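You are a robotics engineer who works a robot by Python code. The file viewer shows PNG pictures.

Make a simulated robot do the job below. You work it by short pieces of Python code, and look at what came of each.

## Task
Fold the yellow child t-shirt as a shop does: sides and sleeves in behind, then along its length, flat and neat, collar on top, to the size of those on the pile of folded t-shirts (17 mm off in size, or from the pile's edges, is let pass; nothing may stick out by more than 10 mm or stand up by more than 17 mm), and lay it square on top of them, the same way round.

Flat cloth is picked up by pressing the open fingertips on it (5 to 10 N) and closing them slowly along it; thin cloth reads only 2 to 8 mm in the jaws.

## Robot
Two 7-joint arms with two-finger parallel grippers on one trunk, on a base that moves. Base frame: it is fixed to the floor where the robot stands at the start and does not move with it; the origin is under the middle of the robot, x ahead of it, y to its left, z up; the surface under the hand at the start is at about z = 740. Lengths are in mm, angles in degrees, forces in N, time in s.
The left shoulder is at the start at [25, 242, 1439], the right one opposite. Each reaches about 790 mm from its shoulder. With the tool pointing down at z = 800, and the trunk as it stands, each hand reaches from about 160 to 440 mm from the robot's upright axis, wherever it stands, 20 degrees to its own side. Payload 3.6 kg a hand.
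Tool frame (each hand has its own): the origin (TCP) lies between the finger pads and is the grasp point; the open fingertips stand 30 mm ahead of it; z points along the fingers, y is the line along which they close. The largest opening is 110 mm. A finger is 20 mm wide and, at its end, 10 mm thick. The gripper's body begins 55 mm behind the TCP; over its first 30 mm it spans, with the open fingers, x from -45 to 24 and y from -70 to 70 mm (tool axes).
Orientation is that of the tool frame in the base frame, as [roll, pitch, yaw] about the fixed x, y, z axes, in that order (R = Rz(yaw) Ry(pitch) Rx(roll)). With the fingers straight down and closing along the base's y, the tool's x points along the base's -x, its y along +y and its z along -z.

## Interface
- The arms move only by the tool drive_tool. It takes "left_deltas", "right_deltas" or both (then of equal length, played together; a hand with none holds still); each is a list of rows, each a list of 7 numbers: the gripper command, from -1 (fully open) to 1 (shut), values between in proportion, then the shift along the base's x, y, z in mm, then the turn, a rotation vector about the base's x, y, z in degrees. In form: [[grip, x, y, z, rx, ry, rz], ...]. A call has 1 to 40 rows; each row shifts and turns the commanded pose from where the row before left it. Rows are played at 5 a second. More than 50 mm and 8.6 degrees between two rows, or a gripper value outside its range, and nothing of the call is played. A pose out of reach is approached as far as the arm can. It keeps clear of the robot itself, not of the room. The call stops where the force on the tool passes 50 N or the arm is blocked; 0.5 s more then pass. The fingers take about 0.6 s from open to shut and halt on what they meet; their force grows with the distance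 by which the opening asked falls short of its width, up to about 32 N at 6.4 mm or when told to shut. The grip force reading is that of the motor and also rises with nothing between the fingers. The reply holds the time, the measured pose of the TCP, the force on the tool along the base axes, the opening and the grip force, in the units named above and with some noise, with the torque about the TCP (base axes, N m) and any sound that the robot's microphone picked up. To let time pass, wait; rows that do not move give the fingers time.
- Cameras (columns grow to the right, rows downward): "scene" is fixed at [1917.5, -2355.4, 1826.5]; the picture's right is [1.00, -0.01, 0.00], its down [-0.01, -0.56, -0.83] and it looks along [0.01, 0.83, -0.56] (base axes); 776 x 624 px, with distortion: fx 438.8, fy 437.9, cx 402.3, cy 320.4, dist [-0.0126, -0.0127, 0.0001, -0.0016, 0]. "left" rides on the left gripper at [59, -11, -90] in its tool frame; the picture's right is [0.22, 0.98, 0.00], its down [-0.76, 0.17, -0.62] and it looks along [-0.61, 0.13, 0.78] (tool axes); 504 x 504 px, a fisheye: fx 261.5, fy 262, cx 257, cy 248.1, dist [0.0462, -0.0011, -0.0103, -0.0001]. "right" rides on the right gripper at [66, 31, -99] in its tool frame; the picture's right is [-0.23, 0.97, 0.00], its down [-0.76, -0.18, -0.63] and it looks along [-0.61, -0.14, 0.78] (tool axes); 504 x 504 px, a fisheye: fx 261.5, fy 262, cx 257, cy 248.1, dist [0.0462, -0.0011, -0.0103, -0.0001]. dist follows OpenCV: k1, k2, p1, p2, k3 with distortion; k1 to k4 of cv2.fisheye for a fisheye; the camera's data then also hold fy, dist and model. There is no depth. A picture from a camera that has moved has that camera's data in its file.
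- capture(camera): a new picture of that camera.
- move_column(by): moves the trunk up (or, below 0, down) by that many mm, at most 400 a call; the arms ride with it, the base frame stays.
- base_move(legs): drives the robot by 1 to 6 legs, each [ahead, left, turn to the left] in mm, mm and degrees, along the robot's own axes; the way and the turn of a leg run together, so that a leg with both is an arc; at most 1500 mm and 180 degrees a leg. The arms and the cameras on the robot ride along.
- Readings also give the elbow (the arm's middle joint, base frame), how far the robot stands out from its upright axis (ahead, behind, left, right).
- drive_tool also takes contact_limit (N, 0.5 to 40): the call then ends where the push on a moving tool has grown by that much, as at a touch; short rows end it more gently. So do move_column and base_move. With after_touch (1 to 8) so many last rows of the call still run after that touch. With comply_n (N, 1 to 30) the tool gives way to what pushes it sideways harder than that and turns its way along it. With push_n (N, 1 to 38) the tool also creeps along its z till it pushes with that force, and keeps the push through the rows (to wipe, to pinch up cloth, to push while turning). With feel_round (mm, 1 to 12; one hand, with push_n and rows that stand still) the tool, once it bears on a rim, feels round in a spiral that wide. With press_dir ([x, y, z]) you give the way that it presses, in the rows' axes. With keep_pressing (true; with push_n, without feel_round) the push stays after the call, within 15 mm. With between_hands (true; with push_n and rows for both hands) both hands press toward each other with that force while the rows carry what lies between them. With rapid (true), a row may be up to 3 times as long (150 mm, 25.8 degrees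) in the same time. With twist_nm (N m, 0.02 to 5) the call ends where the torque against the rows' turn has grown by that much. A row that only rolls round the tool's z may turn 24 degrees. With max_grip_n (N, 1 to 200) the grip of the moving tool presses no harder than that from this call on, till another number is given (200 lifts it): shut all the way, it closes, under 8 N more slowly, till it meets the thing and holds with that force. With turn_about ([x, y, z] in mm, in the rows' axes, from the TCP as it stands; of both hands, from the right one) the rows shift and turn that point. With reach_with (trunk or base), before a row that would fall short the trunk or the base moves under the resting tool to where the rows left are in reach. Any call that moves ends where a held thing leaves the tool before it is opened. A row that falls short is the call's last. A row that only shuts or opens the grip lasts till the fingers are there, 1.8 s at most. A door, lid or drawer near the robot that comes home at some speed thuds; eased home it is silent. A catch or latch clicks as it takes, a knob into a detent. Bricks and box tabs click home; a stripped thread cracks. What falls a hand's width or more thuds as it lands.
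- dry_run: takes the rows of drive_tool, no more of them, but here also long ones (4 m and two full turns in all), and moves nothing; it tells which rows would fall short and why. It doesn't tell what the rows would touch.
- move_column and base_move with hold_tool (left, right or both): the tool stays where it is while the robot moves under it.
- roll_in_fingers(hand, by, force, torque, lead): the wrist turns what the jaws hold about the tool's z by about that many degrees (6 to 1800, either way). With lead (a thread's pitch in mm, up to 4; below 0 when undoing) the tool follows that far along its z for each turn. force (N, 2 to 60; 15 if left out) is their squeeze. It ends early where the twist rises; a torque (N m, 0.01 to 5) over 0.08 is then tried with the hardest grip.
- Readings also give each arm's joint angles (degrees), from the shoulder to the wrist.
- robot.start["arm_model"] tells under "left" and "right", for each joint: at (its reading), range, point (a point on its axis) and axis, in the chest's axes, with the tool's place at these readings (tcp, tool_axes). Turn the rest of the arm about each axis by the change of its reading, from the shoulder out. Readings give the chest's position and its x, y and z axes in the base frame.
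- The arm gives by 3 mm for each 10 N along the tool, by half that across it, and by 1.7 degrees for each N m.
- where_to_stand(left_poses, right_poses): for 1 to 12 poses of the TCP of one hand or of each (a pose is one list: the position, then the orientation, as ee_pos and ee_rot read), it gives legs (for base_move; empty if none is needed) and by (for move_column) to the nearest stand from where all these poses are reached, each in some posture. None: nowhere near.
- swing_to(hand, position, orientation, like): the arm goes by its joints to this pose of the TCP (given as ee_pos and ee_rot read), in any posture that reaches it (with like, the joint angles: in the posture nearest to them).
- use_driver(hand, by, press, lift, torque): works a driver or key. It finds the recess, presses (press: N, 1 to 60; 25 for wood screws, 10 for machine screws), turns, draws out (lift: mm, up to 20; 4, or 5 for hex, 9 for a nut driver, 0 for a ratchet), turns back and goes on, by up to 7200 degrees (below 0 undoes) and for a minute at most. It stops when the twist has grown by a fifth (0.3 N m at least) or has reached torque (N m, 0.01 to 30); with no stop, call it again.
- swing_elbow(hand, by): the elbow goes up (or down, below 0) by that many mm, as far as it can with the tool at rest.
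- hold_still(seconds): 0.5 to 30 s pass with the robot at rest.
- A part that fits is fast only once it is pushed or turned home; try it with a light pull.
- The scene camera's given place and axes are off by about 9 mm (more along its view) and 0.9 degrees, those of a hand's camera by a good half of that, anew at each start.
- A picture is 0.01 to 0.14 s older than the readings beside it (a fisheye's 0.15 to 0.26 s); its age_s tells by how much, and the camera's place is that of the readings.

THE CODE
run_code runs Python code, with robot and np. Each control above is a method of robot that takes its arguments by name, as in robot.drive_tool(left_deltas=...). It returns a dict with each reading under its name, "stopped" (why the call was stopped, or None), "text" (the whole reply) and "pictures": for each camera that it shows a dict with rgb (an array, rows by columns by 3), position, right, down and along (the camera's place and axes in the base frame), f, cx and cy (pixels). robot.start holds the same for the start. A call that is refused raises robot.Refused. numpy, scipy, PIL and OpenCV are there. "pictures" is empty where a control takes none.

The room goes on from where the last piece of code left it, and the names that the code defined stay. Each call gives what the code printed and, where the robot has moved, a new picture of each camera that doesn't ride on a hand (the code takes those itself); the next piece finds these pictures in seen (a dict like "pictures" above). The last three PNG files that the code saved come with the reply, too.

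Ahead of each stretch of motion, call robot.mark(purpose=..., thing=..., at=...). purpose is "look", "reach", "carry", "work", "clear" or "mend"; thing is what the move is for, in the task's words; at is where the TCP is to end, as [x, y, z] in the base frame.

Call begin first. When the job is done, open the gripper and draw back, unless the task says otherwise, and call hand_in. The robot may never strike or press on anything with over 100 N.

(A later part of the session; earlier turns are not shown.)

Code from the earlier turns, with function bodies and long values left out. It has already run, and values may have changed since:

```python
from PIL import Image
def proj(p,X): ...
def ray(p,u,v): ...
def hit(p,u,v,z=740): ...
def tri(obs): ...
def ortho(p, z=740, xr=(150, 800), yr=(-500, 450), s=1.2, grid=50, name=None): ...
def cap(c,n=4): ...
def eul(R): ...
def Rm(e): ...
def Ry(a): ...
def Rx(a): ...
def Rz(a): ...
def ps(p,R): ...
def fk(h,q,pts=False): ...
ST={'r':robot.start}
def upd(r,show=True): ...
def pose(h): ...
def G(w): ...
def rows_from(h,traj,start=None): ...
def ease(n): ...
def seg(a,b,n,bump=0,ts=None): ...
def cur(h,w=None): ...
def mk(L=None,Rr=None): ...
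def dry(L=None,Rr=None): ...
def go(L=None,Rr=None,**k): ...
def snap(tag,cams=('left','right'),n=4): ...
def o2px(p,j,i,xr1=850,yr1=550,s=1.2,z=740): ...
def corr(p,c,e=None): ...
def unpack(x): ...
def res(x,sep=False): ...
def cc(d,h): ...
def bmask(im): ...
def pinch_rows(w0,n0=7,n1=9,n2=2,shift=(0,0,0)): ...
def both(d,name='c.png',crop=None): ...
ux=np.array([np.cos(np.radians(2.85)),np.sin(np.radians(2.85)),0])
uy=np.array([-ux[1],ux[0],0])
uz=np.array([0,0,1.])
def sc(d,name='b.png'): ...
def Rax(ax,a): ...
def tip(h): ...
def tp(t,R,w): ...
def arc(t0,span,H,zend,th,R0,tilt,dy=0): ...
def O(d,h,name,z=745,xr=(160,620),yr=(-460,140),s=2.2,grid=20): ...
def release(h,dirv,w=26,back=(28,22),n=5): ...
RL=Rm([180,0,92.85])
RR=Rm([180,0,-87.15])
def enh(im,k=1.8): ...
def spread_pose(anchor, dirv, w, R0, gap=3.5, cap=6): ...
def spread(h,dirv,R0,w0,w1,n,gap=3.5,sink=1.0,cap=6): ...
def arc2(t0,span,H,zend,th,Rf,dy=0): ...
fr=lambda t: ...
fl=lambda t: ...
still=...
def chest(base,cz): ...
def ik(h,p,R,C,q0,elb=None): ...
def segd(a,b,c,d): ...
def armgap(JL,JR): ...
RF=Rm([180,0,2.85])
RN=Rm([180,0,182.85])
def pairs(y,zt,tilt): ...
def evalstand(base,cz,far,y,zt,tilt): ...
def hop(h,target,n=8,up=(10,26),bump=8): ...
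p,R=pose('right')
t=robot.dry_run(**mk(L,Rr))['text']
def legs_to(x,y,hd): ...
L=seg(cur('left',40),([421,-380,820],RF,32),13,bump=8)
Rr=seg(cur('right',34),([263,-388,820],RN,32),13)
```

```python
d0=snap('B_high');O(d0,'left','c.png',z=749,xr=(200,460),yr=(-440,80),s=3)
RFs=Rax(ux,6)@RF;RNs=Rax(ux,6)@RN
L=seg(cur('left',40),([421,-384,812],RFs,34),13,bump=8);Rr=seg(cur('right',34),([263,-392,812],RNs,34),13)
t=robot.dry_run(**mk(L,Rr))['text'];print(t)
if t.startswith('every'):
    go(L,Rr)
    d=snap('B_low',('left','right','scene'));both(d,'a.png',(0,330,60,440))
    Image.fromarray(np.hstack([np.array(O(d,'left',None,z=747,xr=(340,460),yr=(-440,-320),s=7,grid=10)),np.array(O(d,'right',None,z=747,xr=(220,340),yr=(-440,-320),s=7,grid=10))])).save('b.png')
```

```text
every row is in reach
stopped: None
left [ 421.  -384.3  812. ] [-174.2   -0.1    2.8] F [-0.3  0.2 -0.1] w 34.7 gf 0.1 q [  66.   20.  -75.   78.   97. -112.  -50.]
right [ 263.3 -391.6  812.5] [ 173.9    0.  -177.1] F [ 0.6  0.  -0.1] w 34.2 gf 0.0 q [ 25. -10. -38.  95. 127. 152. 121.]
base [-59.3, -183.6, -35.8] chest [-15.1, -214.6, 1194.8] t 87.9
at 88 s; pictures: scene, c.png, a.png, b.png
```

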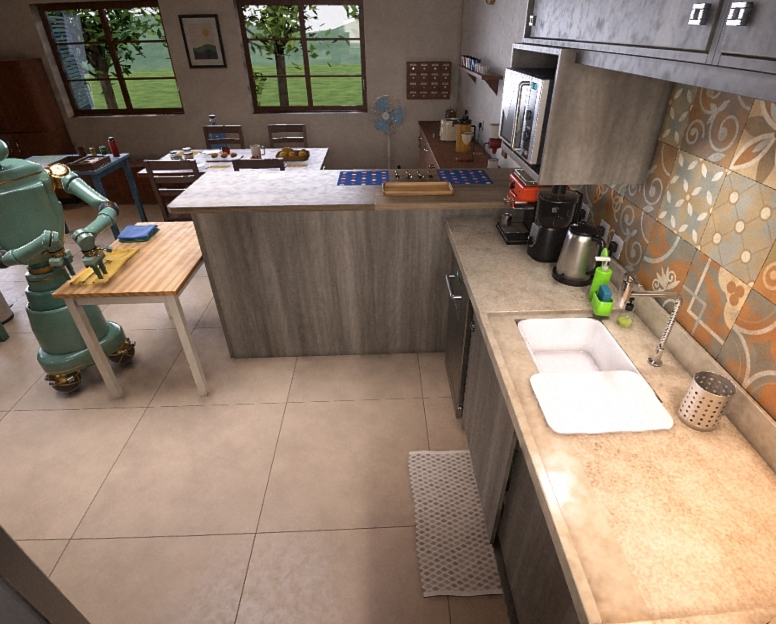

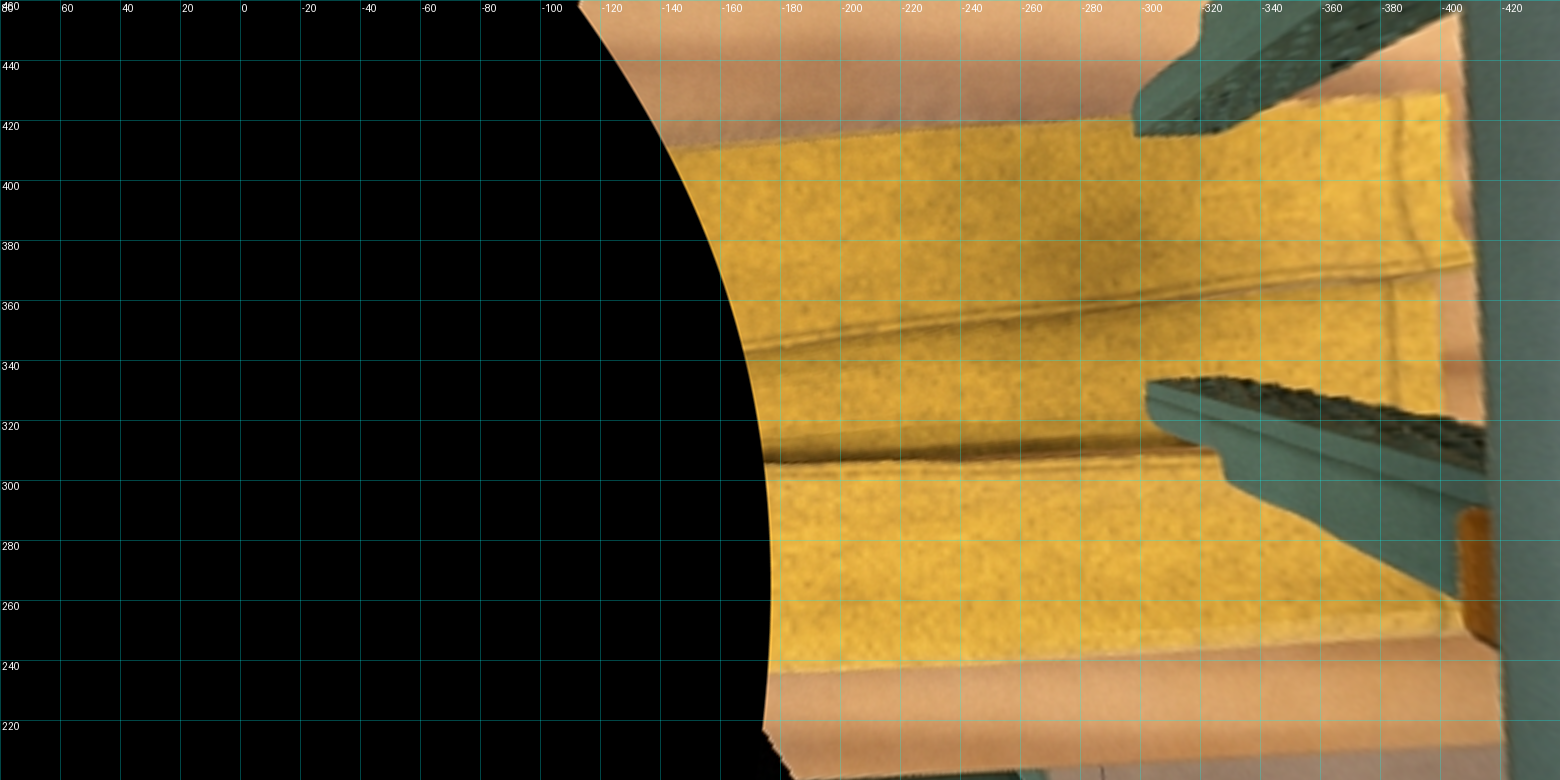

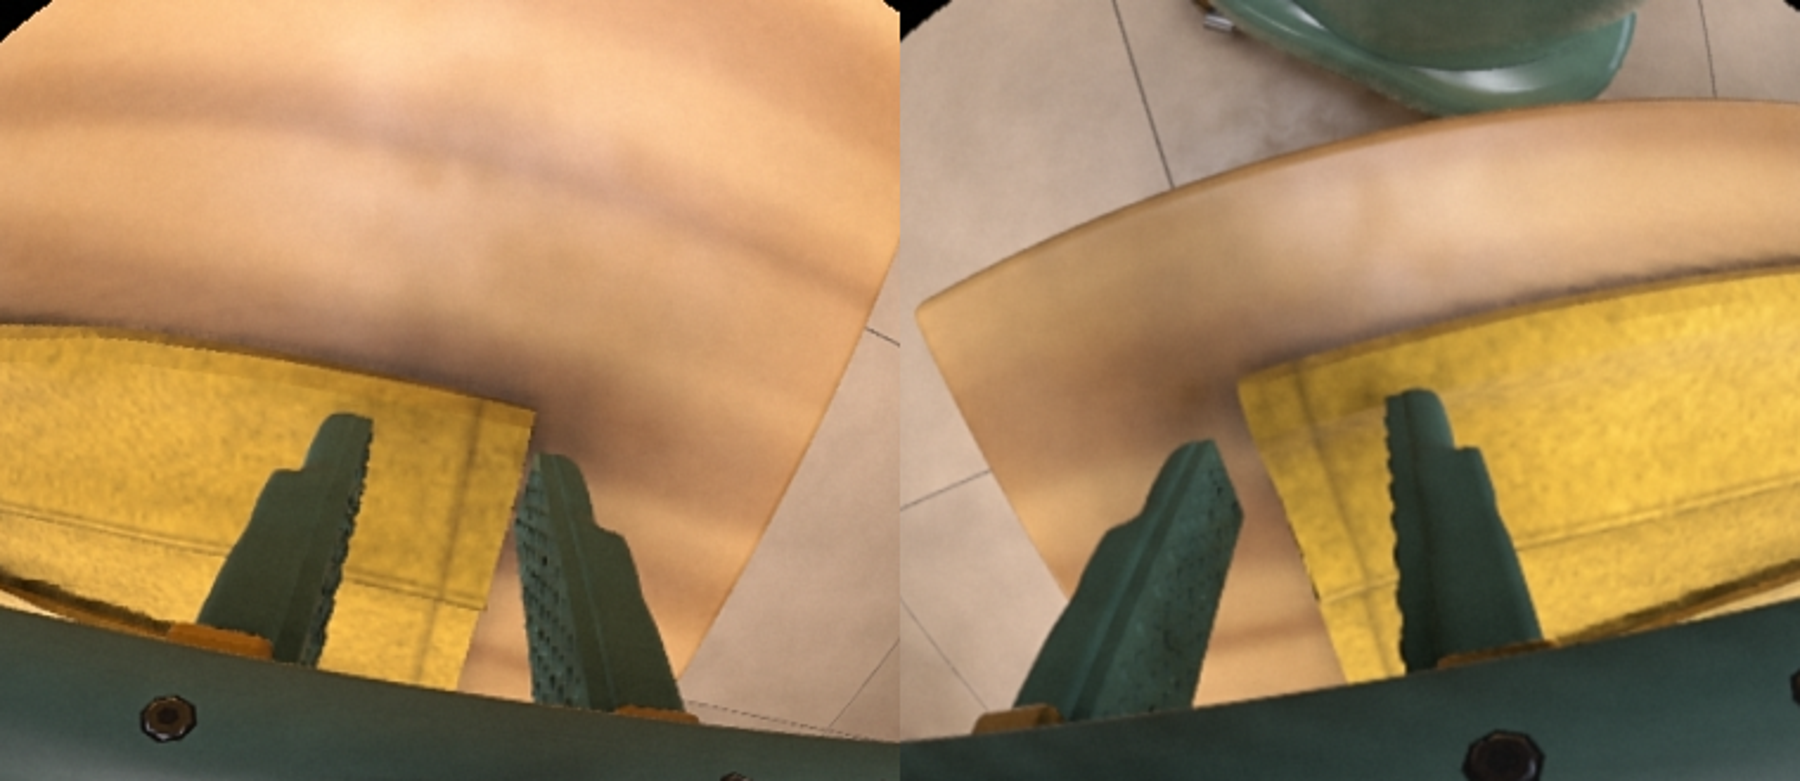

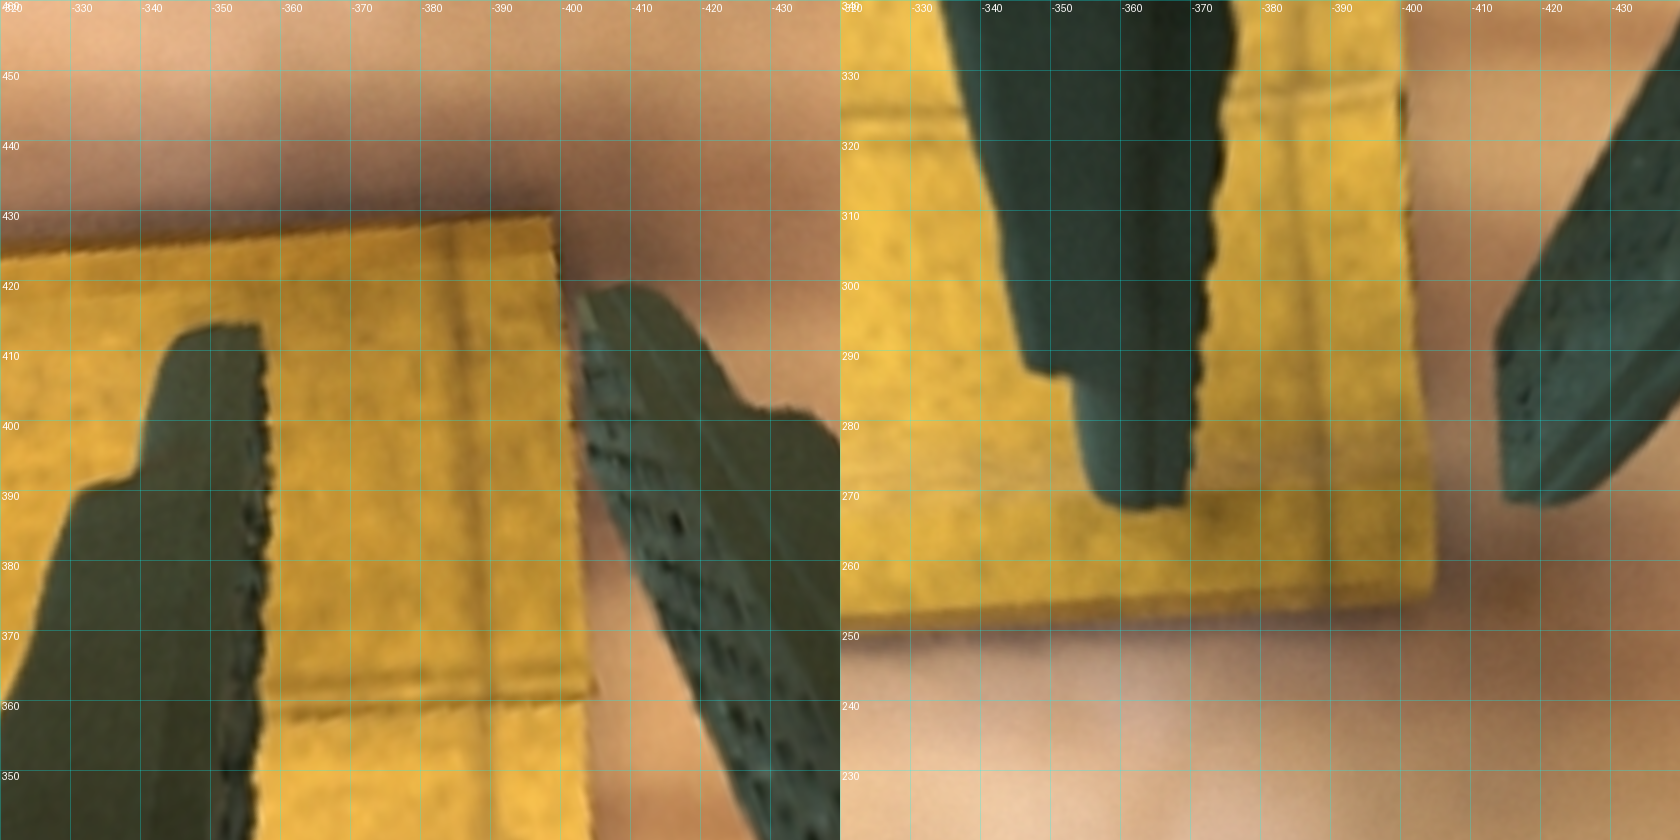

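```python
def scoop_pose(anchor,dirv,w,R0,th,cap=11):
    # anchor: inner finger's pad edge on the cloth; outer finger w further along dirv and th lower
    a=-min(cap,np.degrees(np.arctan2(th,w+7)))
    Rt=Rax(np.cross(dirv,uz),a);R=Rt@R0
    return (np.array(anchor,float)+Rt@dirv*w/2-30*R[:,2],R,w)
def scoop(h,dirv,R0,w0,wend,th,n=10,cap=11):
    p,R=pose(h);Rt=R@R0.T;A=p+30*R[:,2]-Rt@dirv*w0/2
    ws=np.linspace(w0,wend,n+1)[1:]
    T=[scoop_pose(A,dirv,w,R0,th,cap) for w in ws]
    T=[(p_,R_,w_+0.7*(w0-wend)/n) for p_,R_,w_ in T]
    return T+[(T[-1][0],T[-1][1],wend*0.6),(T[-1][0],T[-1][1],0),(T[-1][0],T[-1][1],0)]
L=seg(cur('left',36),scoop_pose([419,-367,751],-uy,36,RF,5),5);Rr=seg(cur('right',36),scoop_pose([262,-372.5,751],-uy,36,RN,5),5)
robot.mark(purpose='reach',thing='yellow t-shirt: hem corners',at=[420,-388,774])
go(L,Rr)
upd(robot.drive_tool(left_deltas=still(36,6),right_deltas=still(36,6),push_n=8))
print(tip('left'),tip('right'),ST['r']['left_ft_torque'],ST['r']['right_ft_torque'])
d=snap('B_touch');both(d,'a.png',(80,330,130,380))
```

```text
stopped: None
left [ 419.8 -388.3  778.6] [-173.    -0.1    2.8] F [-0.4  0.   0. ] w 35.8 gf 0.1 q [  63.   17.  -76.   71.   92. -108.  -54.]
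right [ 262.4 -393.8  778.8] [ 173.3   -0.1 -177. ] F [0.4 0.2 0.5] w 36.4 gf 0.1 q [ 23.  -9. -37.  91. 136. 139. 129.]
base [-59.3, -183.6, -35.8] chest [-15.2, -214.5, 1195.0] t 89.3
stopped: None
left [ 420.  -387.7  775.4] [-173.3   -0.1    2.9] F [-0.3  2.2  6.1] w 35.3 gf 0.0 q [  63.   17.  -75.   71.   91. -107.  -55.]
right [ 262.  -392.9  775.2] [ 173.8    0.1 -177.2] F [-2.3 -2.3  9.8] w 36.4 gf 0.9 q [ 23. -10. -37.  90. 136. 138. 129.]
base [-59.3, -183.6, -35.8] chest [-16.5, -214.2, 1195.1] t 90.8
[ 419.9 -384.2  745.6] [ 261.9 -389.7  745.4] [-0.02, 0.02, 0.0] [-0.26, 0.05, -0.02]
at 91 s; pictures: scene, a.png
```

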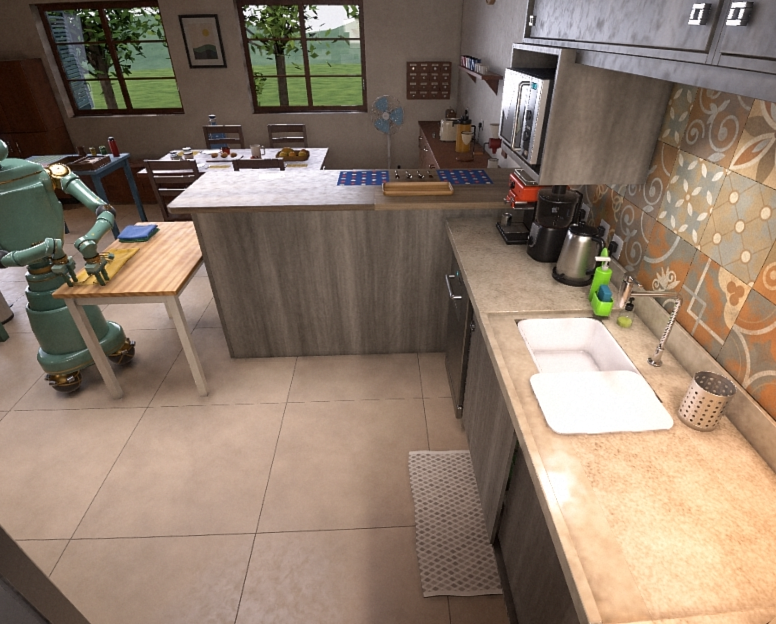

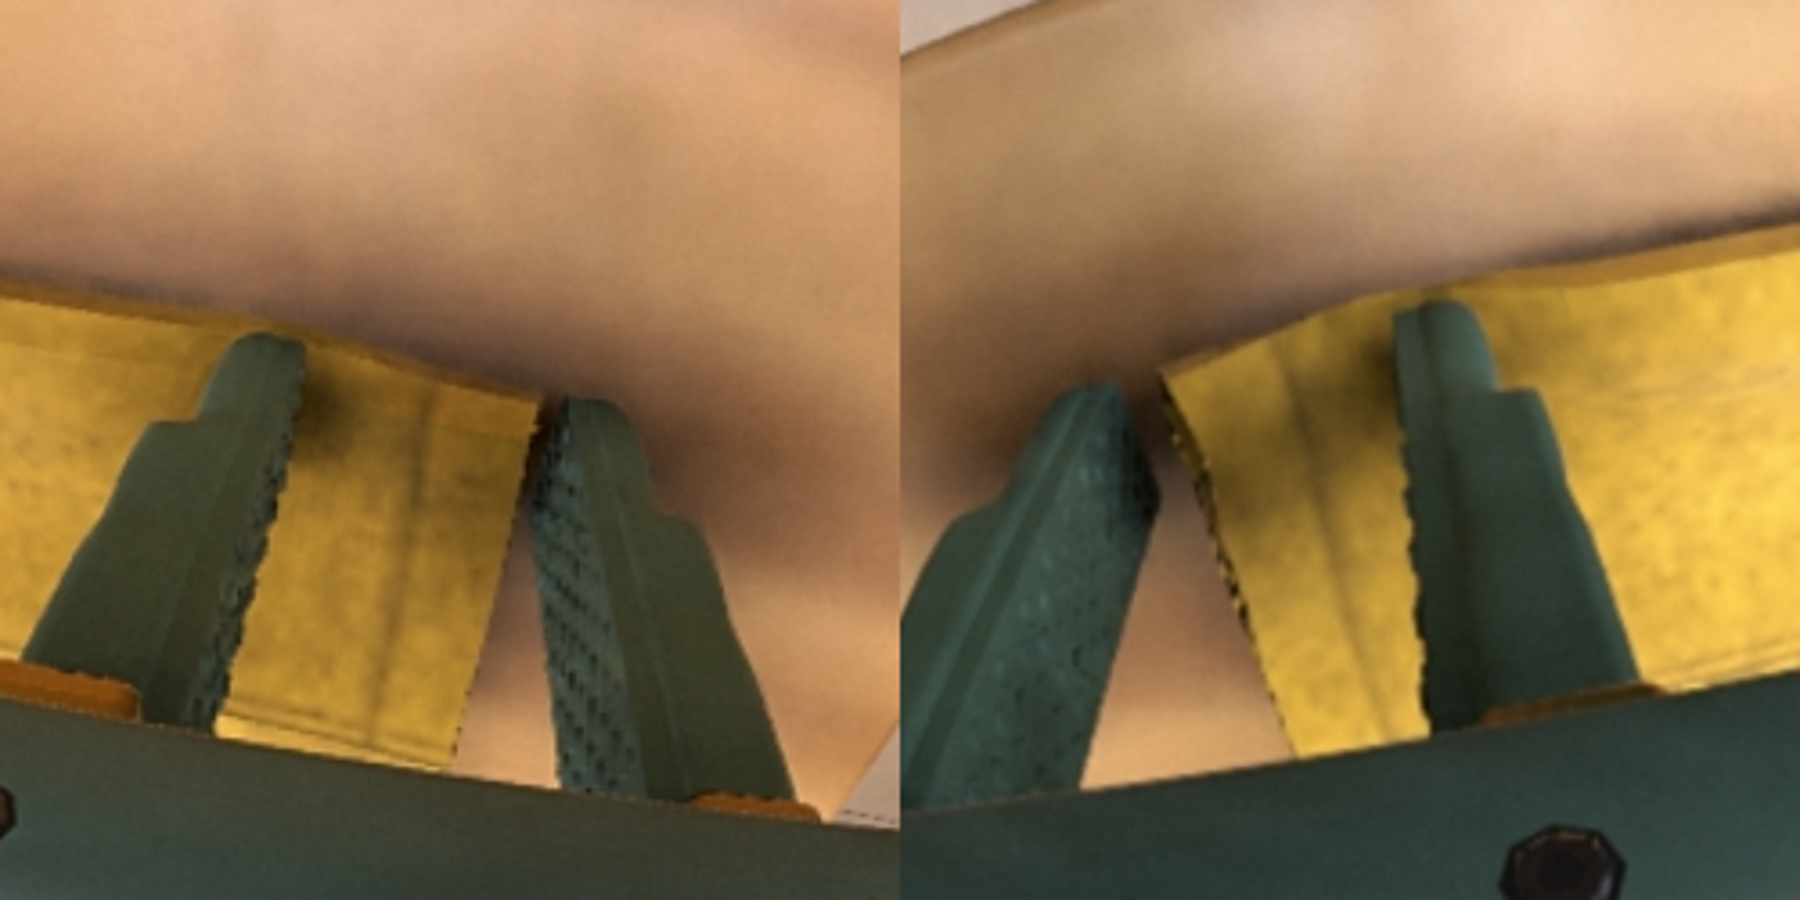

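```python
def scoop(h,dirv,R0,w0,wend,th,n=10,cap=11,sink=0):
    p,R=pose(h);Rt=R@R0.T;A=p+30*R[:,2]-Rt@dirv*w0/2-uz*sink
    ws=np.linspace(w0,wend,n+1)[1:]
    T=[scoop_pose(A,dirv,w,R0,th,cap) for w in ws]
    T=[scoop_pose(A,dirv,w0,R0,th,cap)]+[(p_,R_,w_+0.7*(w0-wend)/n) for p_,R_,w_ in T]
    return T+[(T[-1][0],T[-1][1],wend*0.6),(T[-1][0],T[-1][1],0),(T[-1][0],T[-1][1],0)]
robot.mark(purpose='work',thing='yellow t-shirt: pinch hem corners',at=[420,-375,775])
go(scoop('left',-uy,RF,36,7,3.5,cap=9,sink=1.5),scoop('right',-uy,RN,36,7,3.5,cap=9,sink=1.0))
print(tip('left'),tip('right'))
d=snap('B_pinch');both(d,'a.png',(80,330,130,380))
```

```text
stopped: None
left [ 418.9 -374.4  775.6] [-171.     0.4    2.9] F [-1.1  1.   7. ] w 6.4 gf 13.6 q [  63.   18.  -76.   72.   94. -110.  -53.]
right [ 261.3 -379.5  775. ] [ 170.6    0.1 -177.3] F [1.7 0.4 5.6] w 3.9 gf 32.2 q [ 23.  -9. -38.  90. 140. 137. 132.]
base [-59.3, -183.6, -35.8] chest [-15.8, -214.5, 1194.9] t 99.1
[ 418.5 -369.7  746. ] [ 261.1 -374.6  745.4]
at 99 s; pictures: scene, a.png
```

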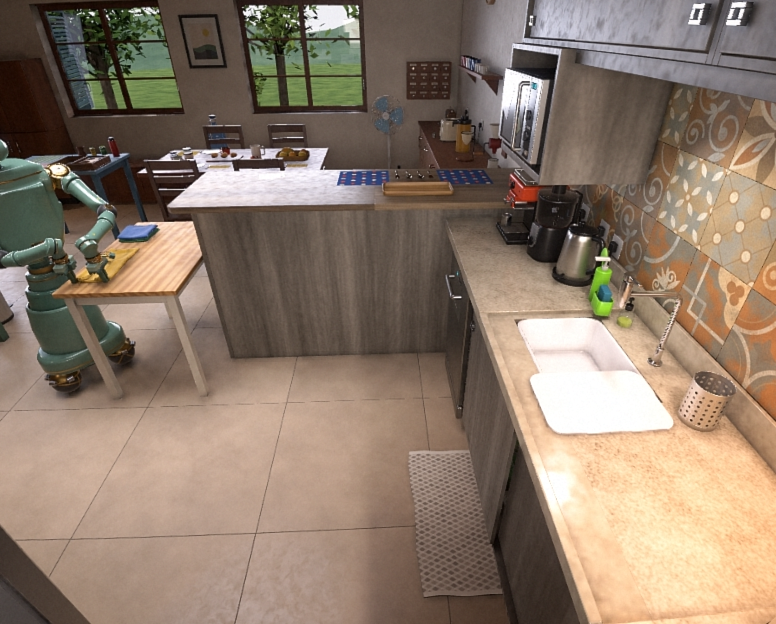

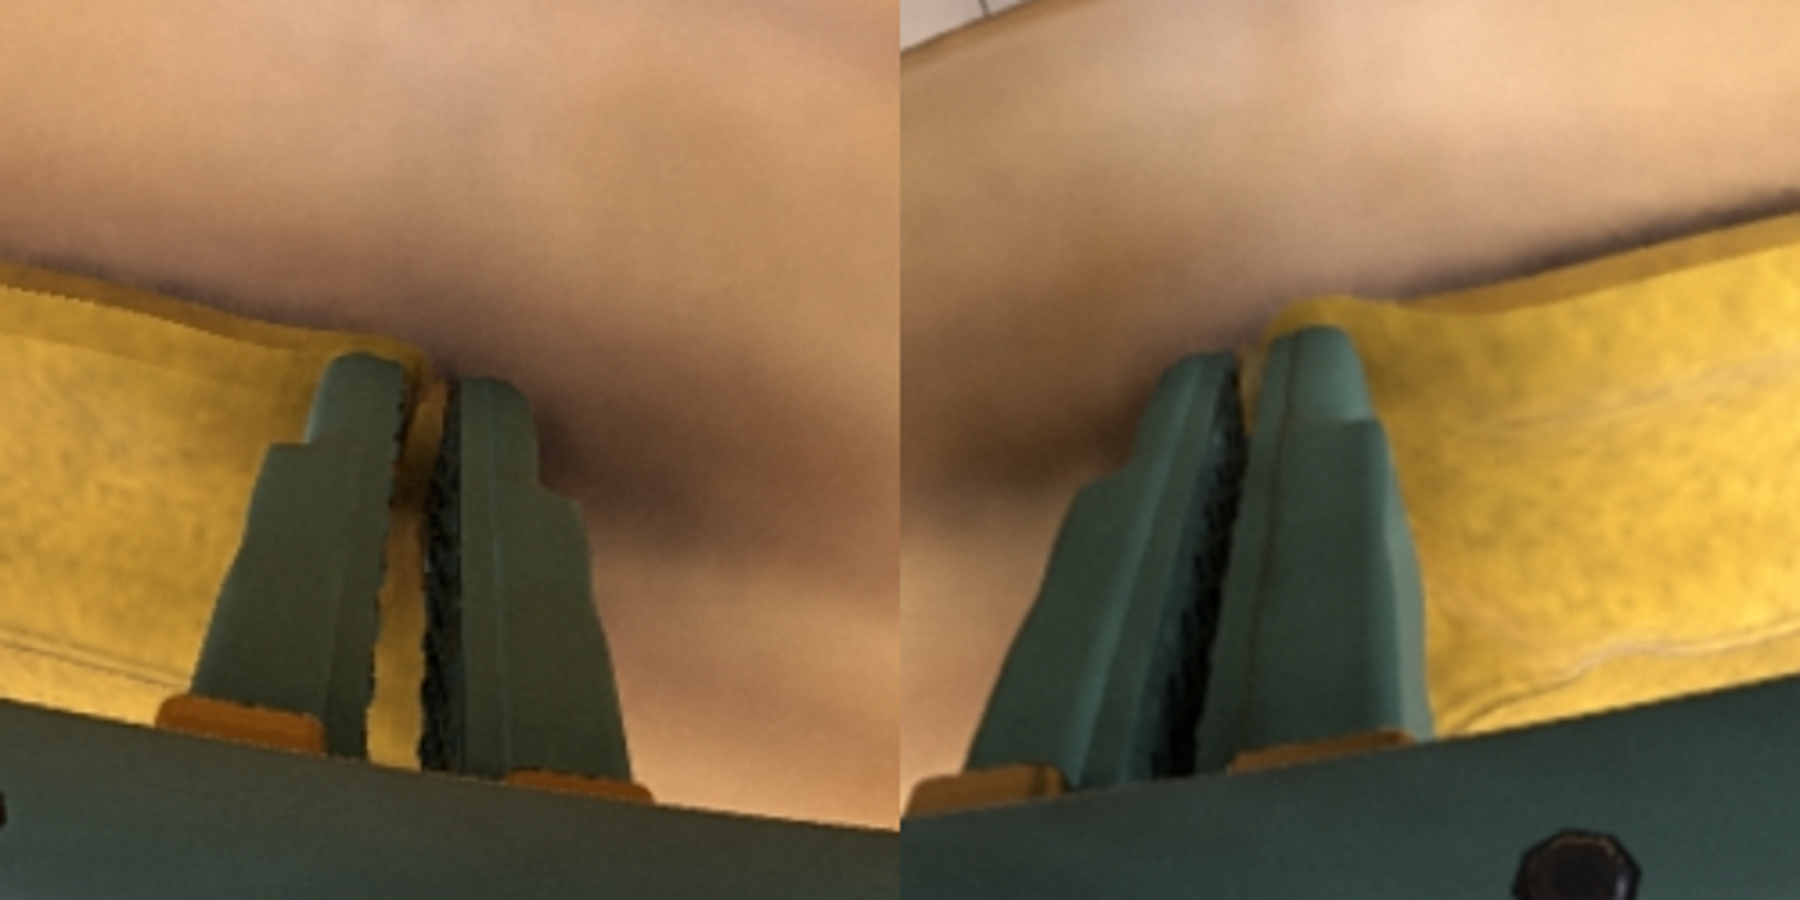

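```python
def pairs(y,zt,tilt):
    xc=340-(y+372)*0.065
    return tp([xc+78.7,y+3,zt],Rax(ux,-tilt)@RF,0)[:2],tp([xc-78.7,y-3,zt],Rax(ux,-tilt)@RN,0)[:2]
for y,zt,tilt in [(-372,746,-9),(-310,875,-9),(-290,895,-9),(-185,920,-5),(-65,875,0),(-65,875,10),(-25,820,20),(-5,768,30),(-5,768,38)]:
    out=[]
    for dy in [60,110,160,210,260,310]:
        l,r_=evalstand((-59,y+dy,-35.8),1195,'left',y,zt,tilt)
        out.append('%d: j2 %.0f/%.0f j4 %.0f R %.0f,%.0f,%.0f'%(dy,l[0][1],r_[0][1],l[0][3],*r_[0][4:]) if max(l[1],r_[1])<2 else '%d:x%.0f'%(dy,max(l[1],r_[1])))
    print((y,zt,tilt),' | '.join(out))
```

```text
(-372, 746, -9) 60: j2 40/-12 j4 98 R 162,123,168 | 110: j2 32/-7 j4 89 R 162,126,162 | 160: j2 23/-2 j4 78 R 162,128,155 | 210: j2 13/1 j4 65 R 162,129,148 | 260: j2 1/4 j4 46 R 162,130,140 | 310:x11
(-310, 875, -9) 60: j2 46/-13 j4 112 R 158,153,163 | 110: j2 37/-6 j4 103 R 161,154,159 | 160: j2 29/0 j4 93 R 162,155,153 | 210: j2 19/5 j4 81 R 162,156,146 | 260: j2 9/10 j4 66 R 162,157,138 | 310: j2 -5/13 j4 44 R 162,158,130
(-290, 895, -9) 60: j2 47/-13 j4 113 R 157,157,162 | 110: j2 38/-6 j4 105 R 160,159,157 | 160: j2 29/0 j4 95 R 162,159,152 | 210: j2 20/6 j4 82 R 162,161,145 | 260: j2 10/10 j4 68 R 162,162,137 | 310: j2 -4/14 j4 47 R 162,162,129
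(-185, 920, -5) 60: j2 49/-14 j4 118 R 160,162,165 | 110:x3 | 160:x9 | 210:x13 | 260:x15 | 310:x15
(-65, 875, 0) 60: j2 50/-14 j4 120 R 151,162,163 | 110: j2 42/-6 j4 113 R 153,162,160 | 160: j2 34/1 j4 103 R 155,162,155 | 210: j2 25/7 j4 93 R 156,162,148 | 260: j2 15/12 j4 80 R 158,160,143 | 310: j2 5/17 j4 64 R 161,157,138
(-65, 875, 10) 60: j2 52/-17 j4 126 R 156,162,170 | 110: j2 46/-9 j4 119 R 158,162,168 | 160: j2 38/-2 j4 111 R 158,162,163 | 210: j2 30/6 j4 101 R 157,162,157 | 260: j2 22/12 j4 90 R 155,162,149 | 310: j2 13/17 j4 77 R 153,162,140
(-25, 820, 20) 60: j2 50/-21 j4 124 R 145,162,168 | 110: j2 47/-13 j4 119 R 147,162,166 | 160: j2 41/-5 j4 112 R 146,162,162 | 210: j2 34/2 j4 104 R 143,162,156 | 260: j2 26/9 j4 94 R 139,162,147 | 310: j2 18/14 j4 82 R 140,157,142
(-5, 768, 30) 60:x19 | 110: j2 48/-17 j4 114 R 130,162,161 | 160: j2 43/-9 j4 109 R 130,162,158 | 210: j2 37/-2 j4 101 R 125,162,150 | 260: j2 29/3 j4 93 R 116,160,140 | 310: j2 21/9 j4 82 R 122,152,140
(-5, 768, 38) 60:x41 | 110:x13 | 160: j2 45/-18 j4 109 R 77,162,126 | 210: j2 39/-11 j4 103 R 81,162,123 | 260: j2 32/-3 j4 95 R 89,162,124 | 310: j2 24/4 j4 85 R 103,156,131
at 99 s; pictures: none, as the robot has not moved
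```

```python
tl0,tr0=tip('left'),tip('right')
def Bpose(dy,z,tilt):
    sh=np.array([-0.065*dy,dy,0])
    a=tl0+sh;b=tr0+sh;a[2]=b[2]=z
    return tp(a,Rax(ux,-tilt)@RF,0),tp(b,Rax(ux,-tilt)@RN,0)
T=[]
for t in ease(13):
    th=np.radians(56)*t;Rr_=186-14*np.sin(min(1,t*1.3)*np.pi/2)
    T.append(Bpose(186-Rr_*np.cos(th),746+Rr_*np.sin(th),-9-3*np.sin(np.pi*t)+5*t))
L=[a for a,b in T];Rr=[b for a,b in T]
t=robot.dry_run(**mk(L,Rr))['text'];print(t)
if t.startswith('every'):
    robot.mark(purpose='work',thing='yellow t-shirt: fold the hem up to the shoulders',at=[395,10,794])
    go(L,Rr);print(tip('left'),tip('right'))
    d=snap('B_up',('left','right','scene'));both(d,'a.png');sc(d)
```

```text
every row is in reach
stopped: None
left [ 413.1 -281.6  915.9] [-176.    -0.1    2.9] F [-0.2  0.1 -0.2] w 6.2 gf 13.1 q [  73.   43.  -75.  111.  115. -121.  -35.]
right [ 255.4 -287.8  916.1] [ 175.8   -0.1 -176.8] F [ 0.3  0.1 -0.7] w 3.6 gf 32.0 q [ 50.  -9. -66. 102. 150. 165. 153.]
base [-59.3, -183.6, -35.8] chest [-15.2, -214.6, 1194.8] t 102.1
[ 413.  -279.5  886. ] [ 255.2 -285.6  886.2]
at 102 s; pictures: scene, a.png, b.png
```

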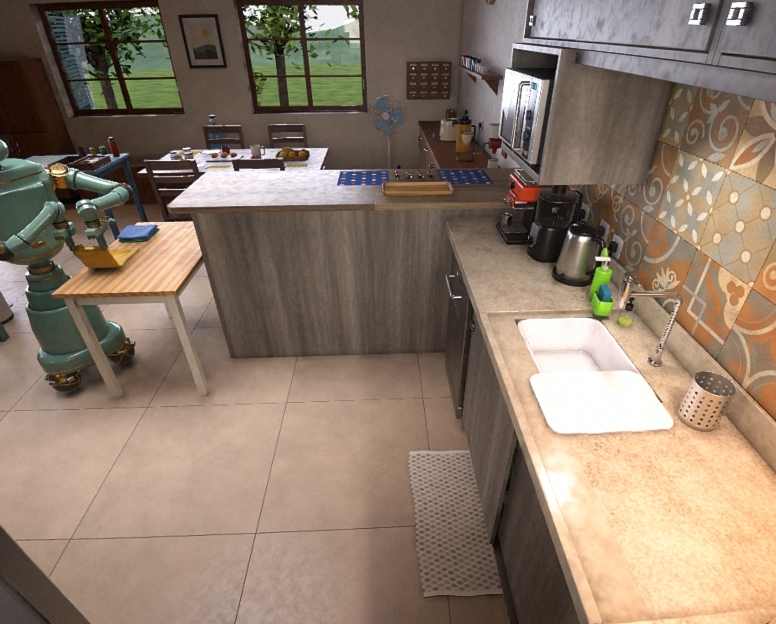

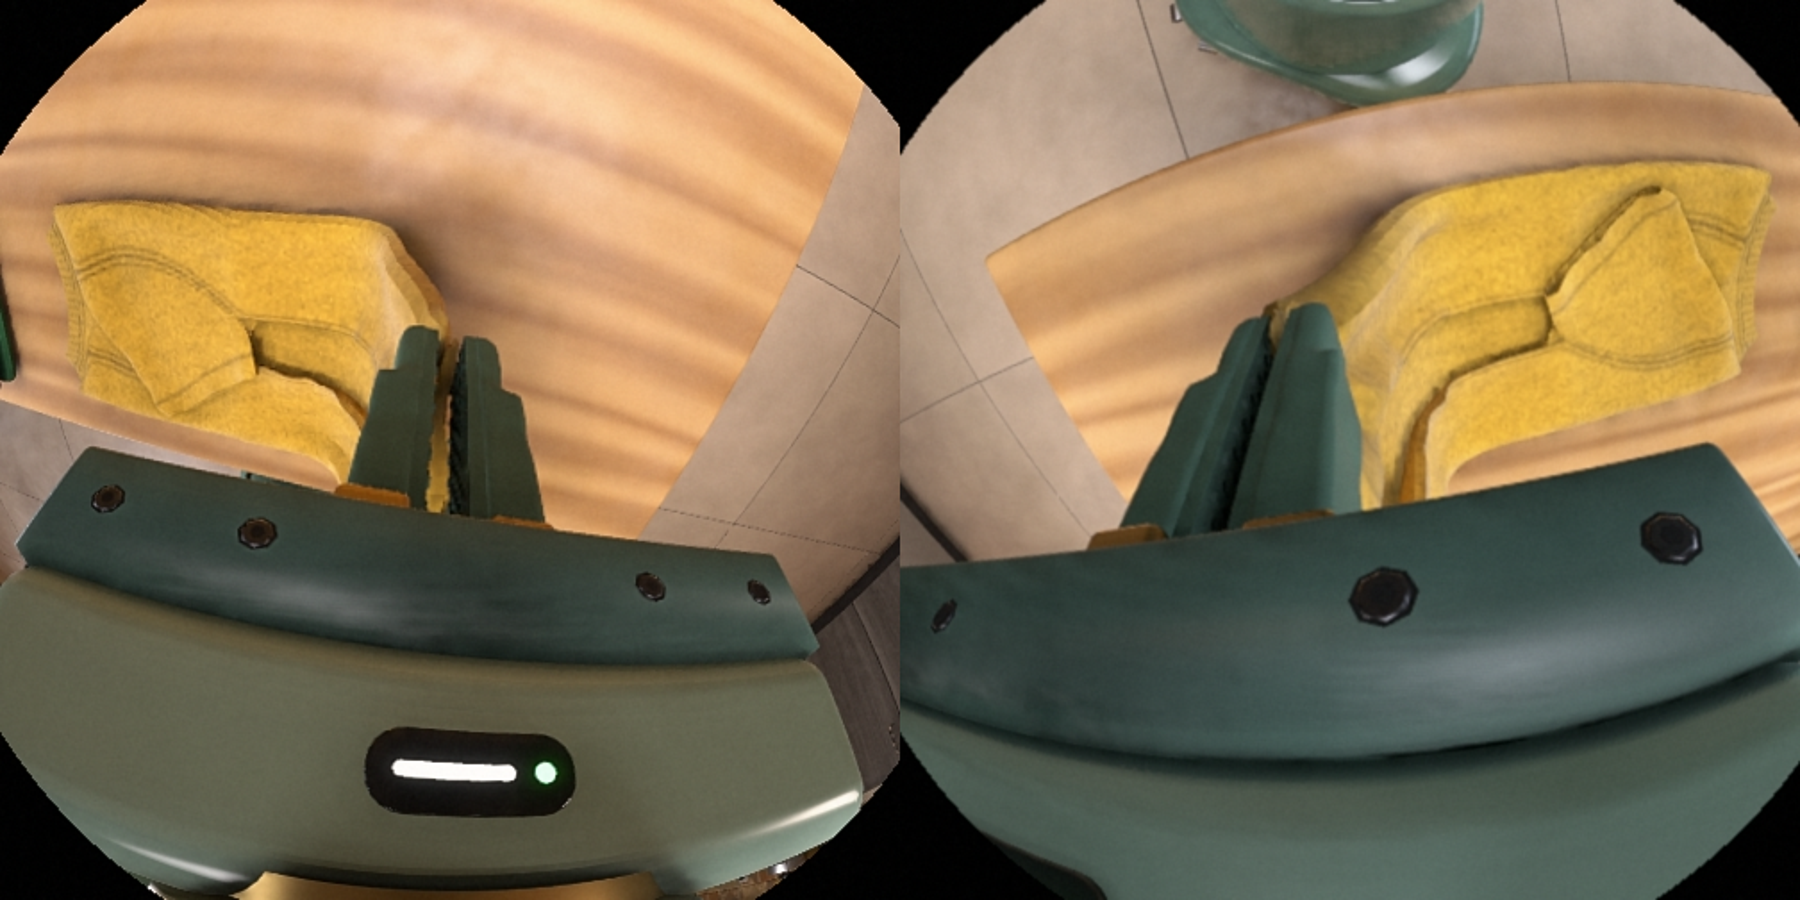

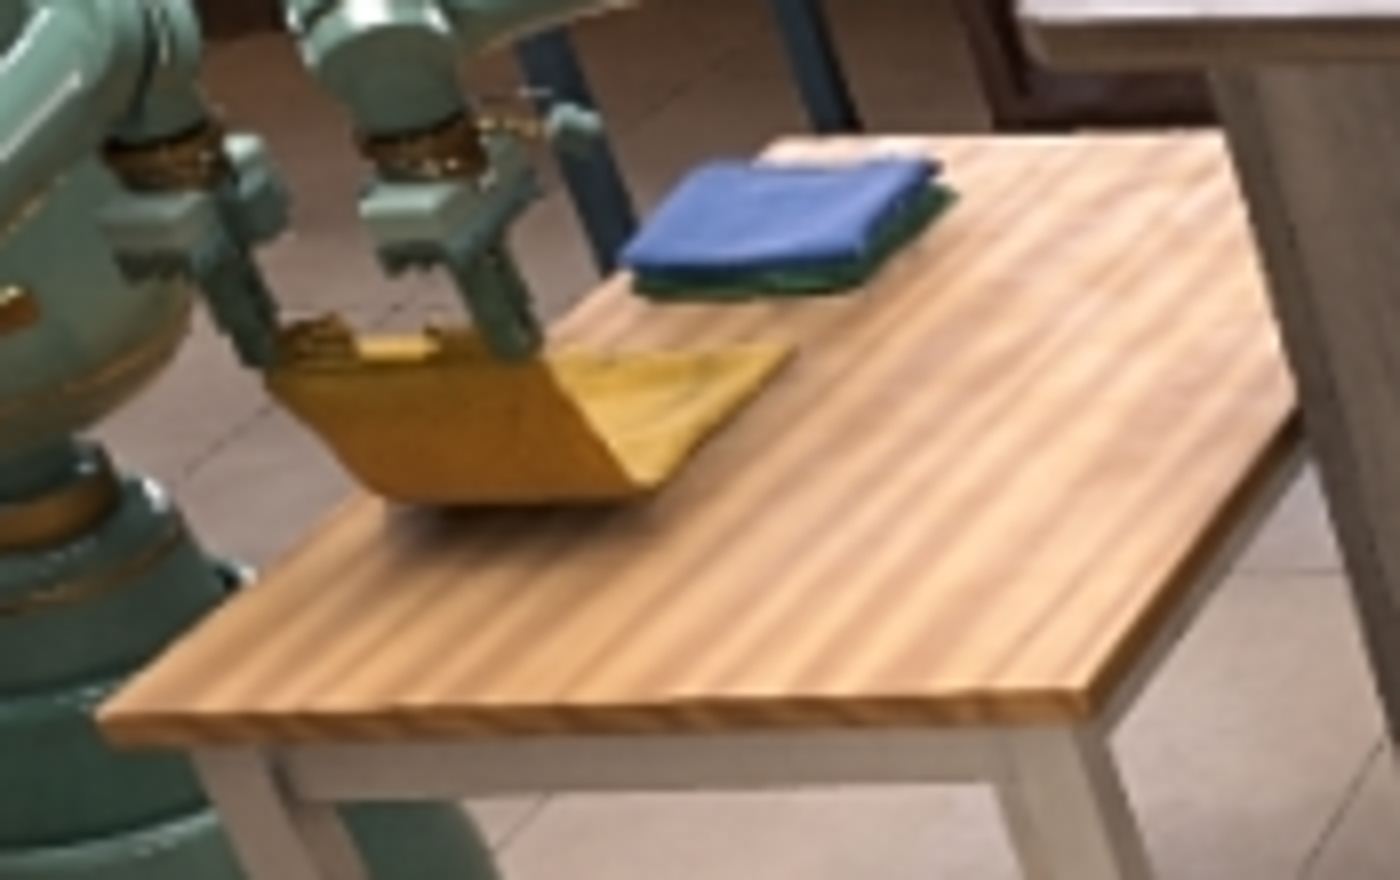

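```python
bx,by,bh=ST['r']['robot x, y, heading']
upd(robot.base_move(legs=legs_to(bx-12.5,by+190,bh)))
print(tip('left'),tip('right'))
bx,by,bh=ST['r']['robot x, y, heading']
upd(robot.base_move(legs=legs_to(bx-2,by+165,bh),hold_tool='both'))
print(tip('left'),tip('right'))
d=snap('B_mid',('left','right','scene'));both(d,'a.png');sc(d)
Image.fromarray(np.hstack([np.array(O(d,'left',None,z=747,xr=(200,440),yr=(-140,100),s=3.6)),np.array(O(d,'right',None,z=747,xr=(200,440),yr=(-140,100),s=3.6))])).save('c.png')
```

```text
stopped: None
left [401.2 -93.7 915.7] [-175.9    0.     2.8] F [-0.3  0.   0. ] w 6.2 gf 13.8 q [  73.   43.  -75.  111.  115. -121.  -35.]
right [244.  -98.9 915.9] [ 176.2   -0.2 -176.9] F [ 0.5 -0.1 -0.3] w 3.6 gf 32.1 q [ 51.  -9. -67. 102. 150. 165. 154.]
base [-65.9, 5.5, -36.1] chest [-26.6, -25.6, 1194.6] t 104.3
[401.1 -91.6 885.8] [243.8 -96.9 886. ]
stopped: None
left [403.4 -93.9 915.3] [-176.     0.     2.8] F [-0.4  0.2  0. ] w 6.2 gf 13.0 q [  79.   13.  -76.   73.  111. -121.  -42.]
right [246.1 -99.3 915.6] [ 176.2   -0.3 -176.8] F [ 0.6  0.  -0.4] w 3.6 gf 31.8 q [ 53.  11. -54. 105. 161. 160. 140.]
base [-68.4, 166.7, -36.2] chest [-26.6, 138.9, 1194.6] t 108.5
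[403.3 -91.8 885.4] [245.8 -97.3 885.7]
at 109 s; pictures: scene, a.png, b.png, c.png
```

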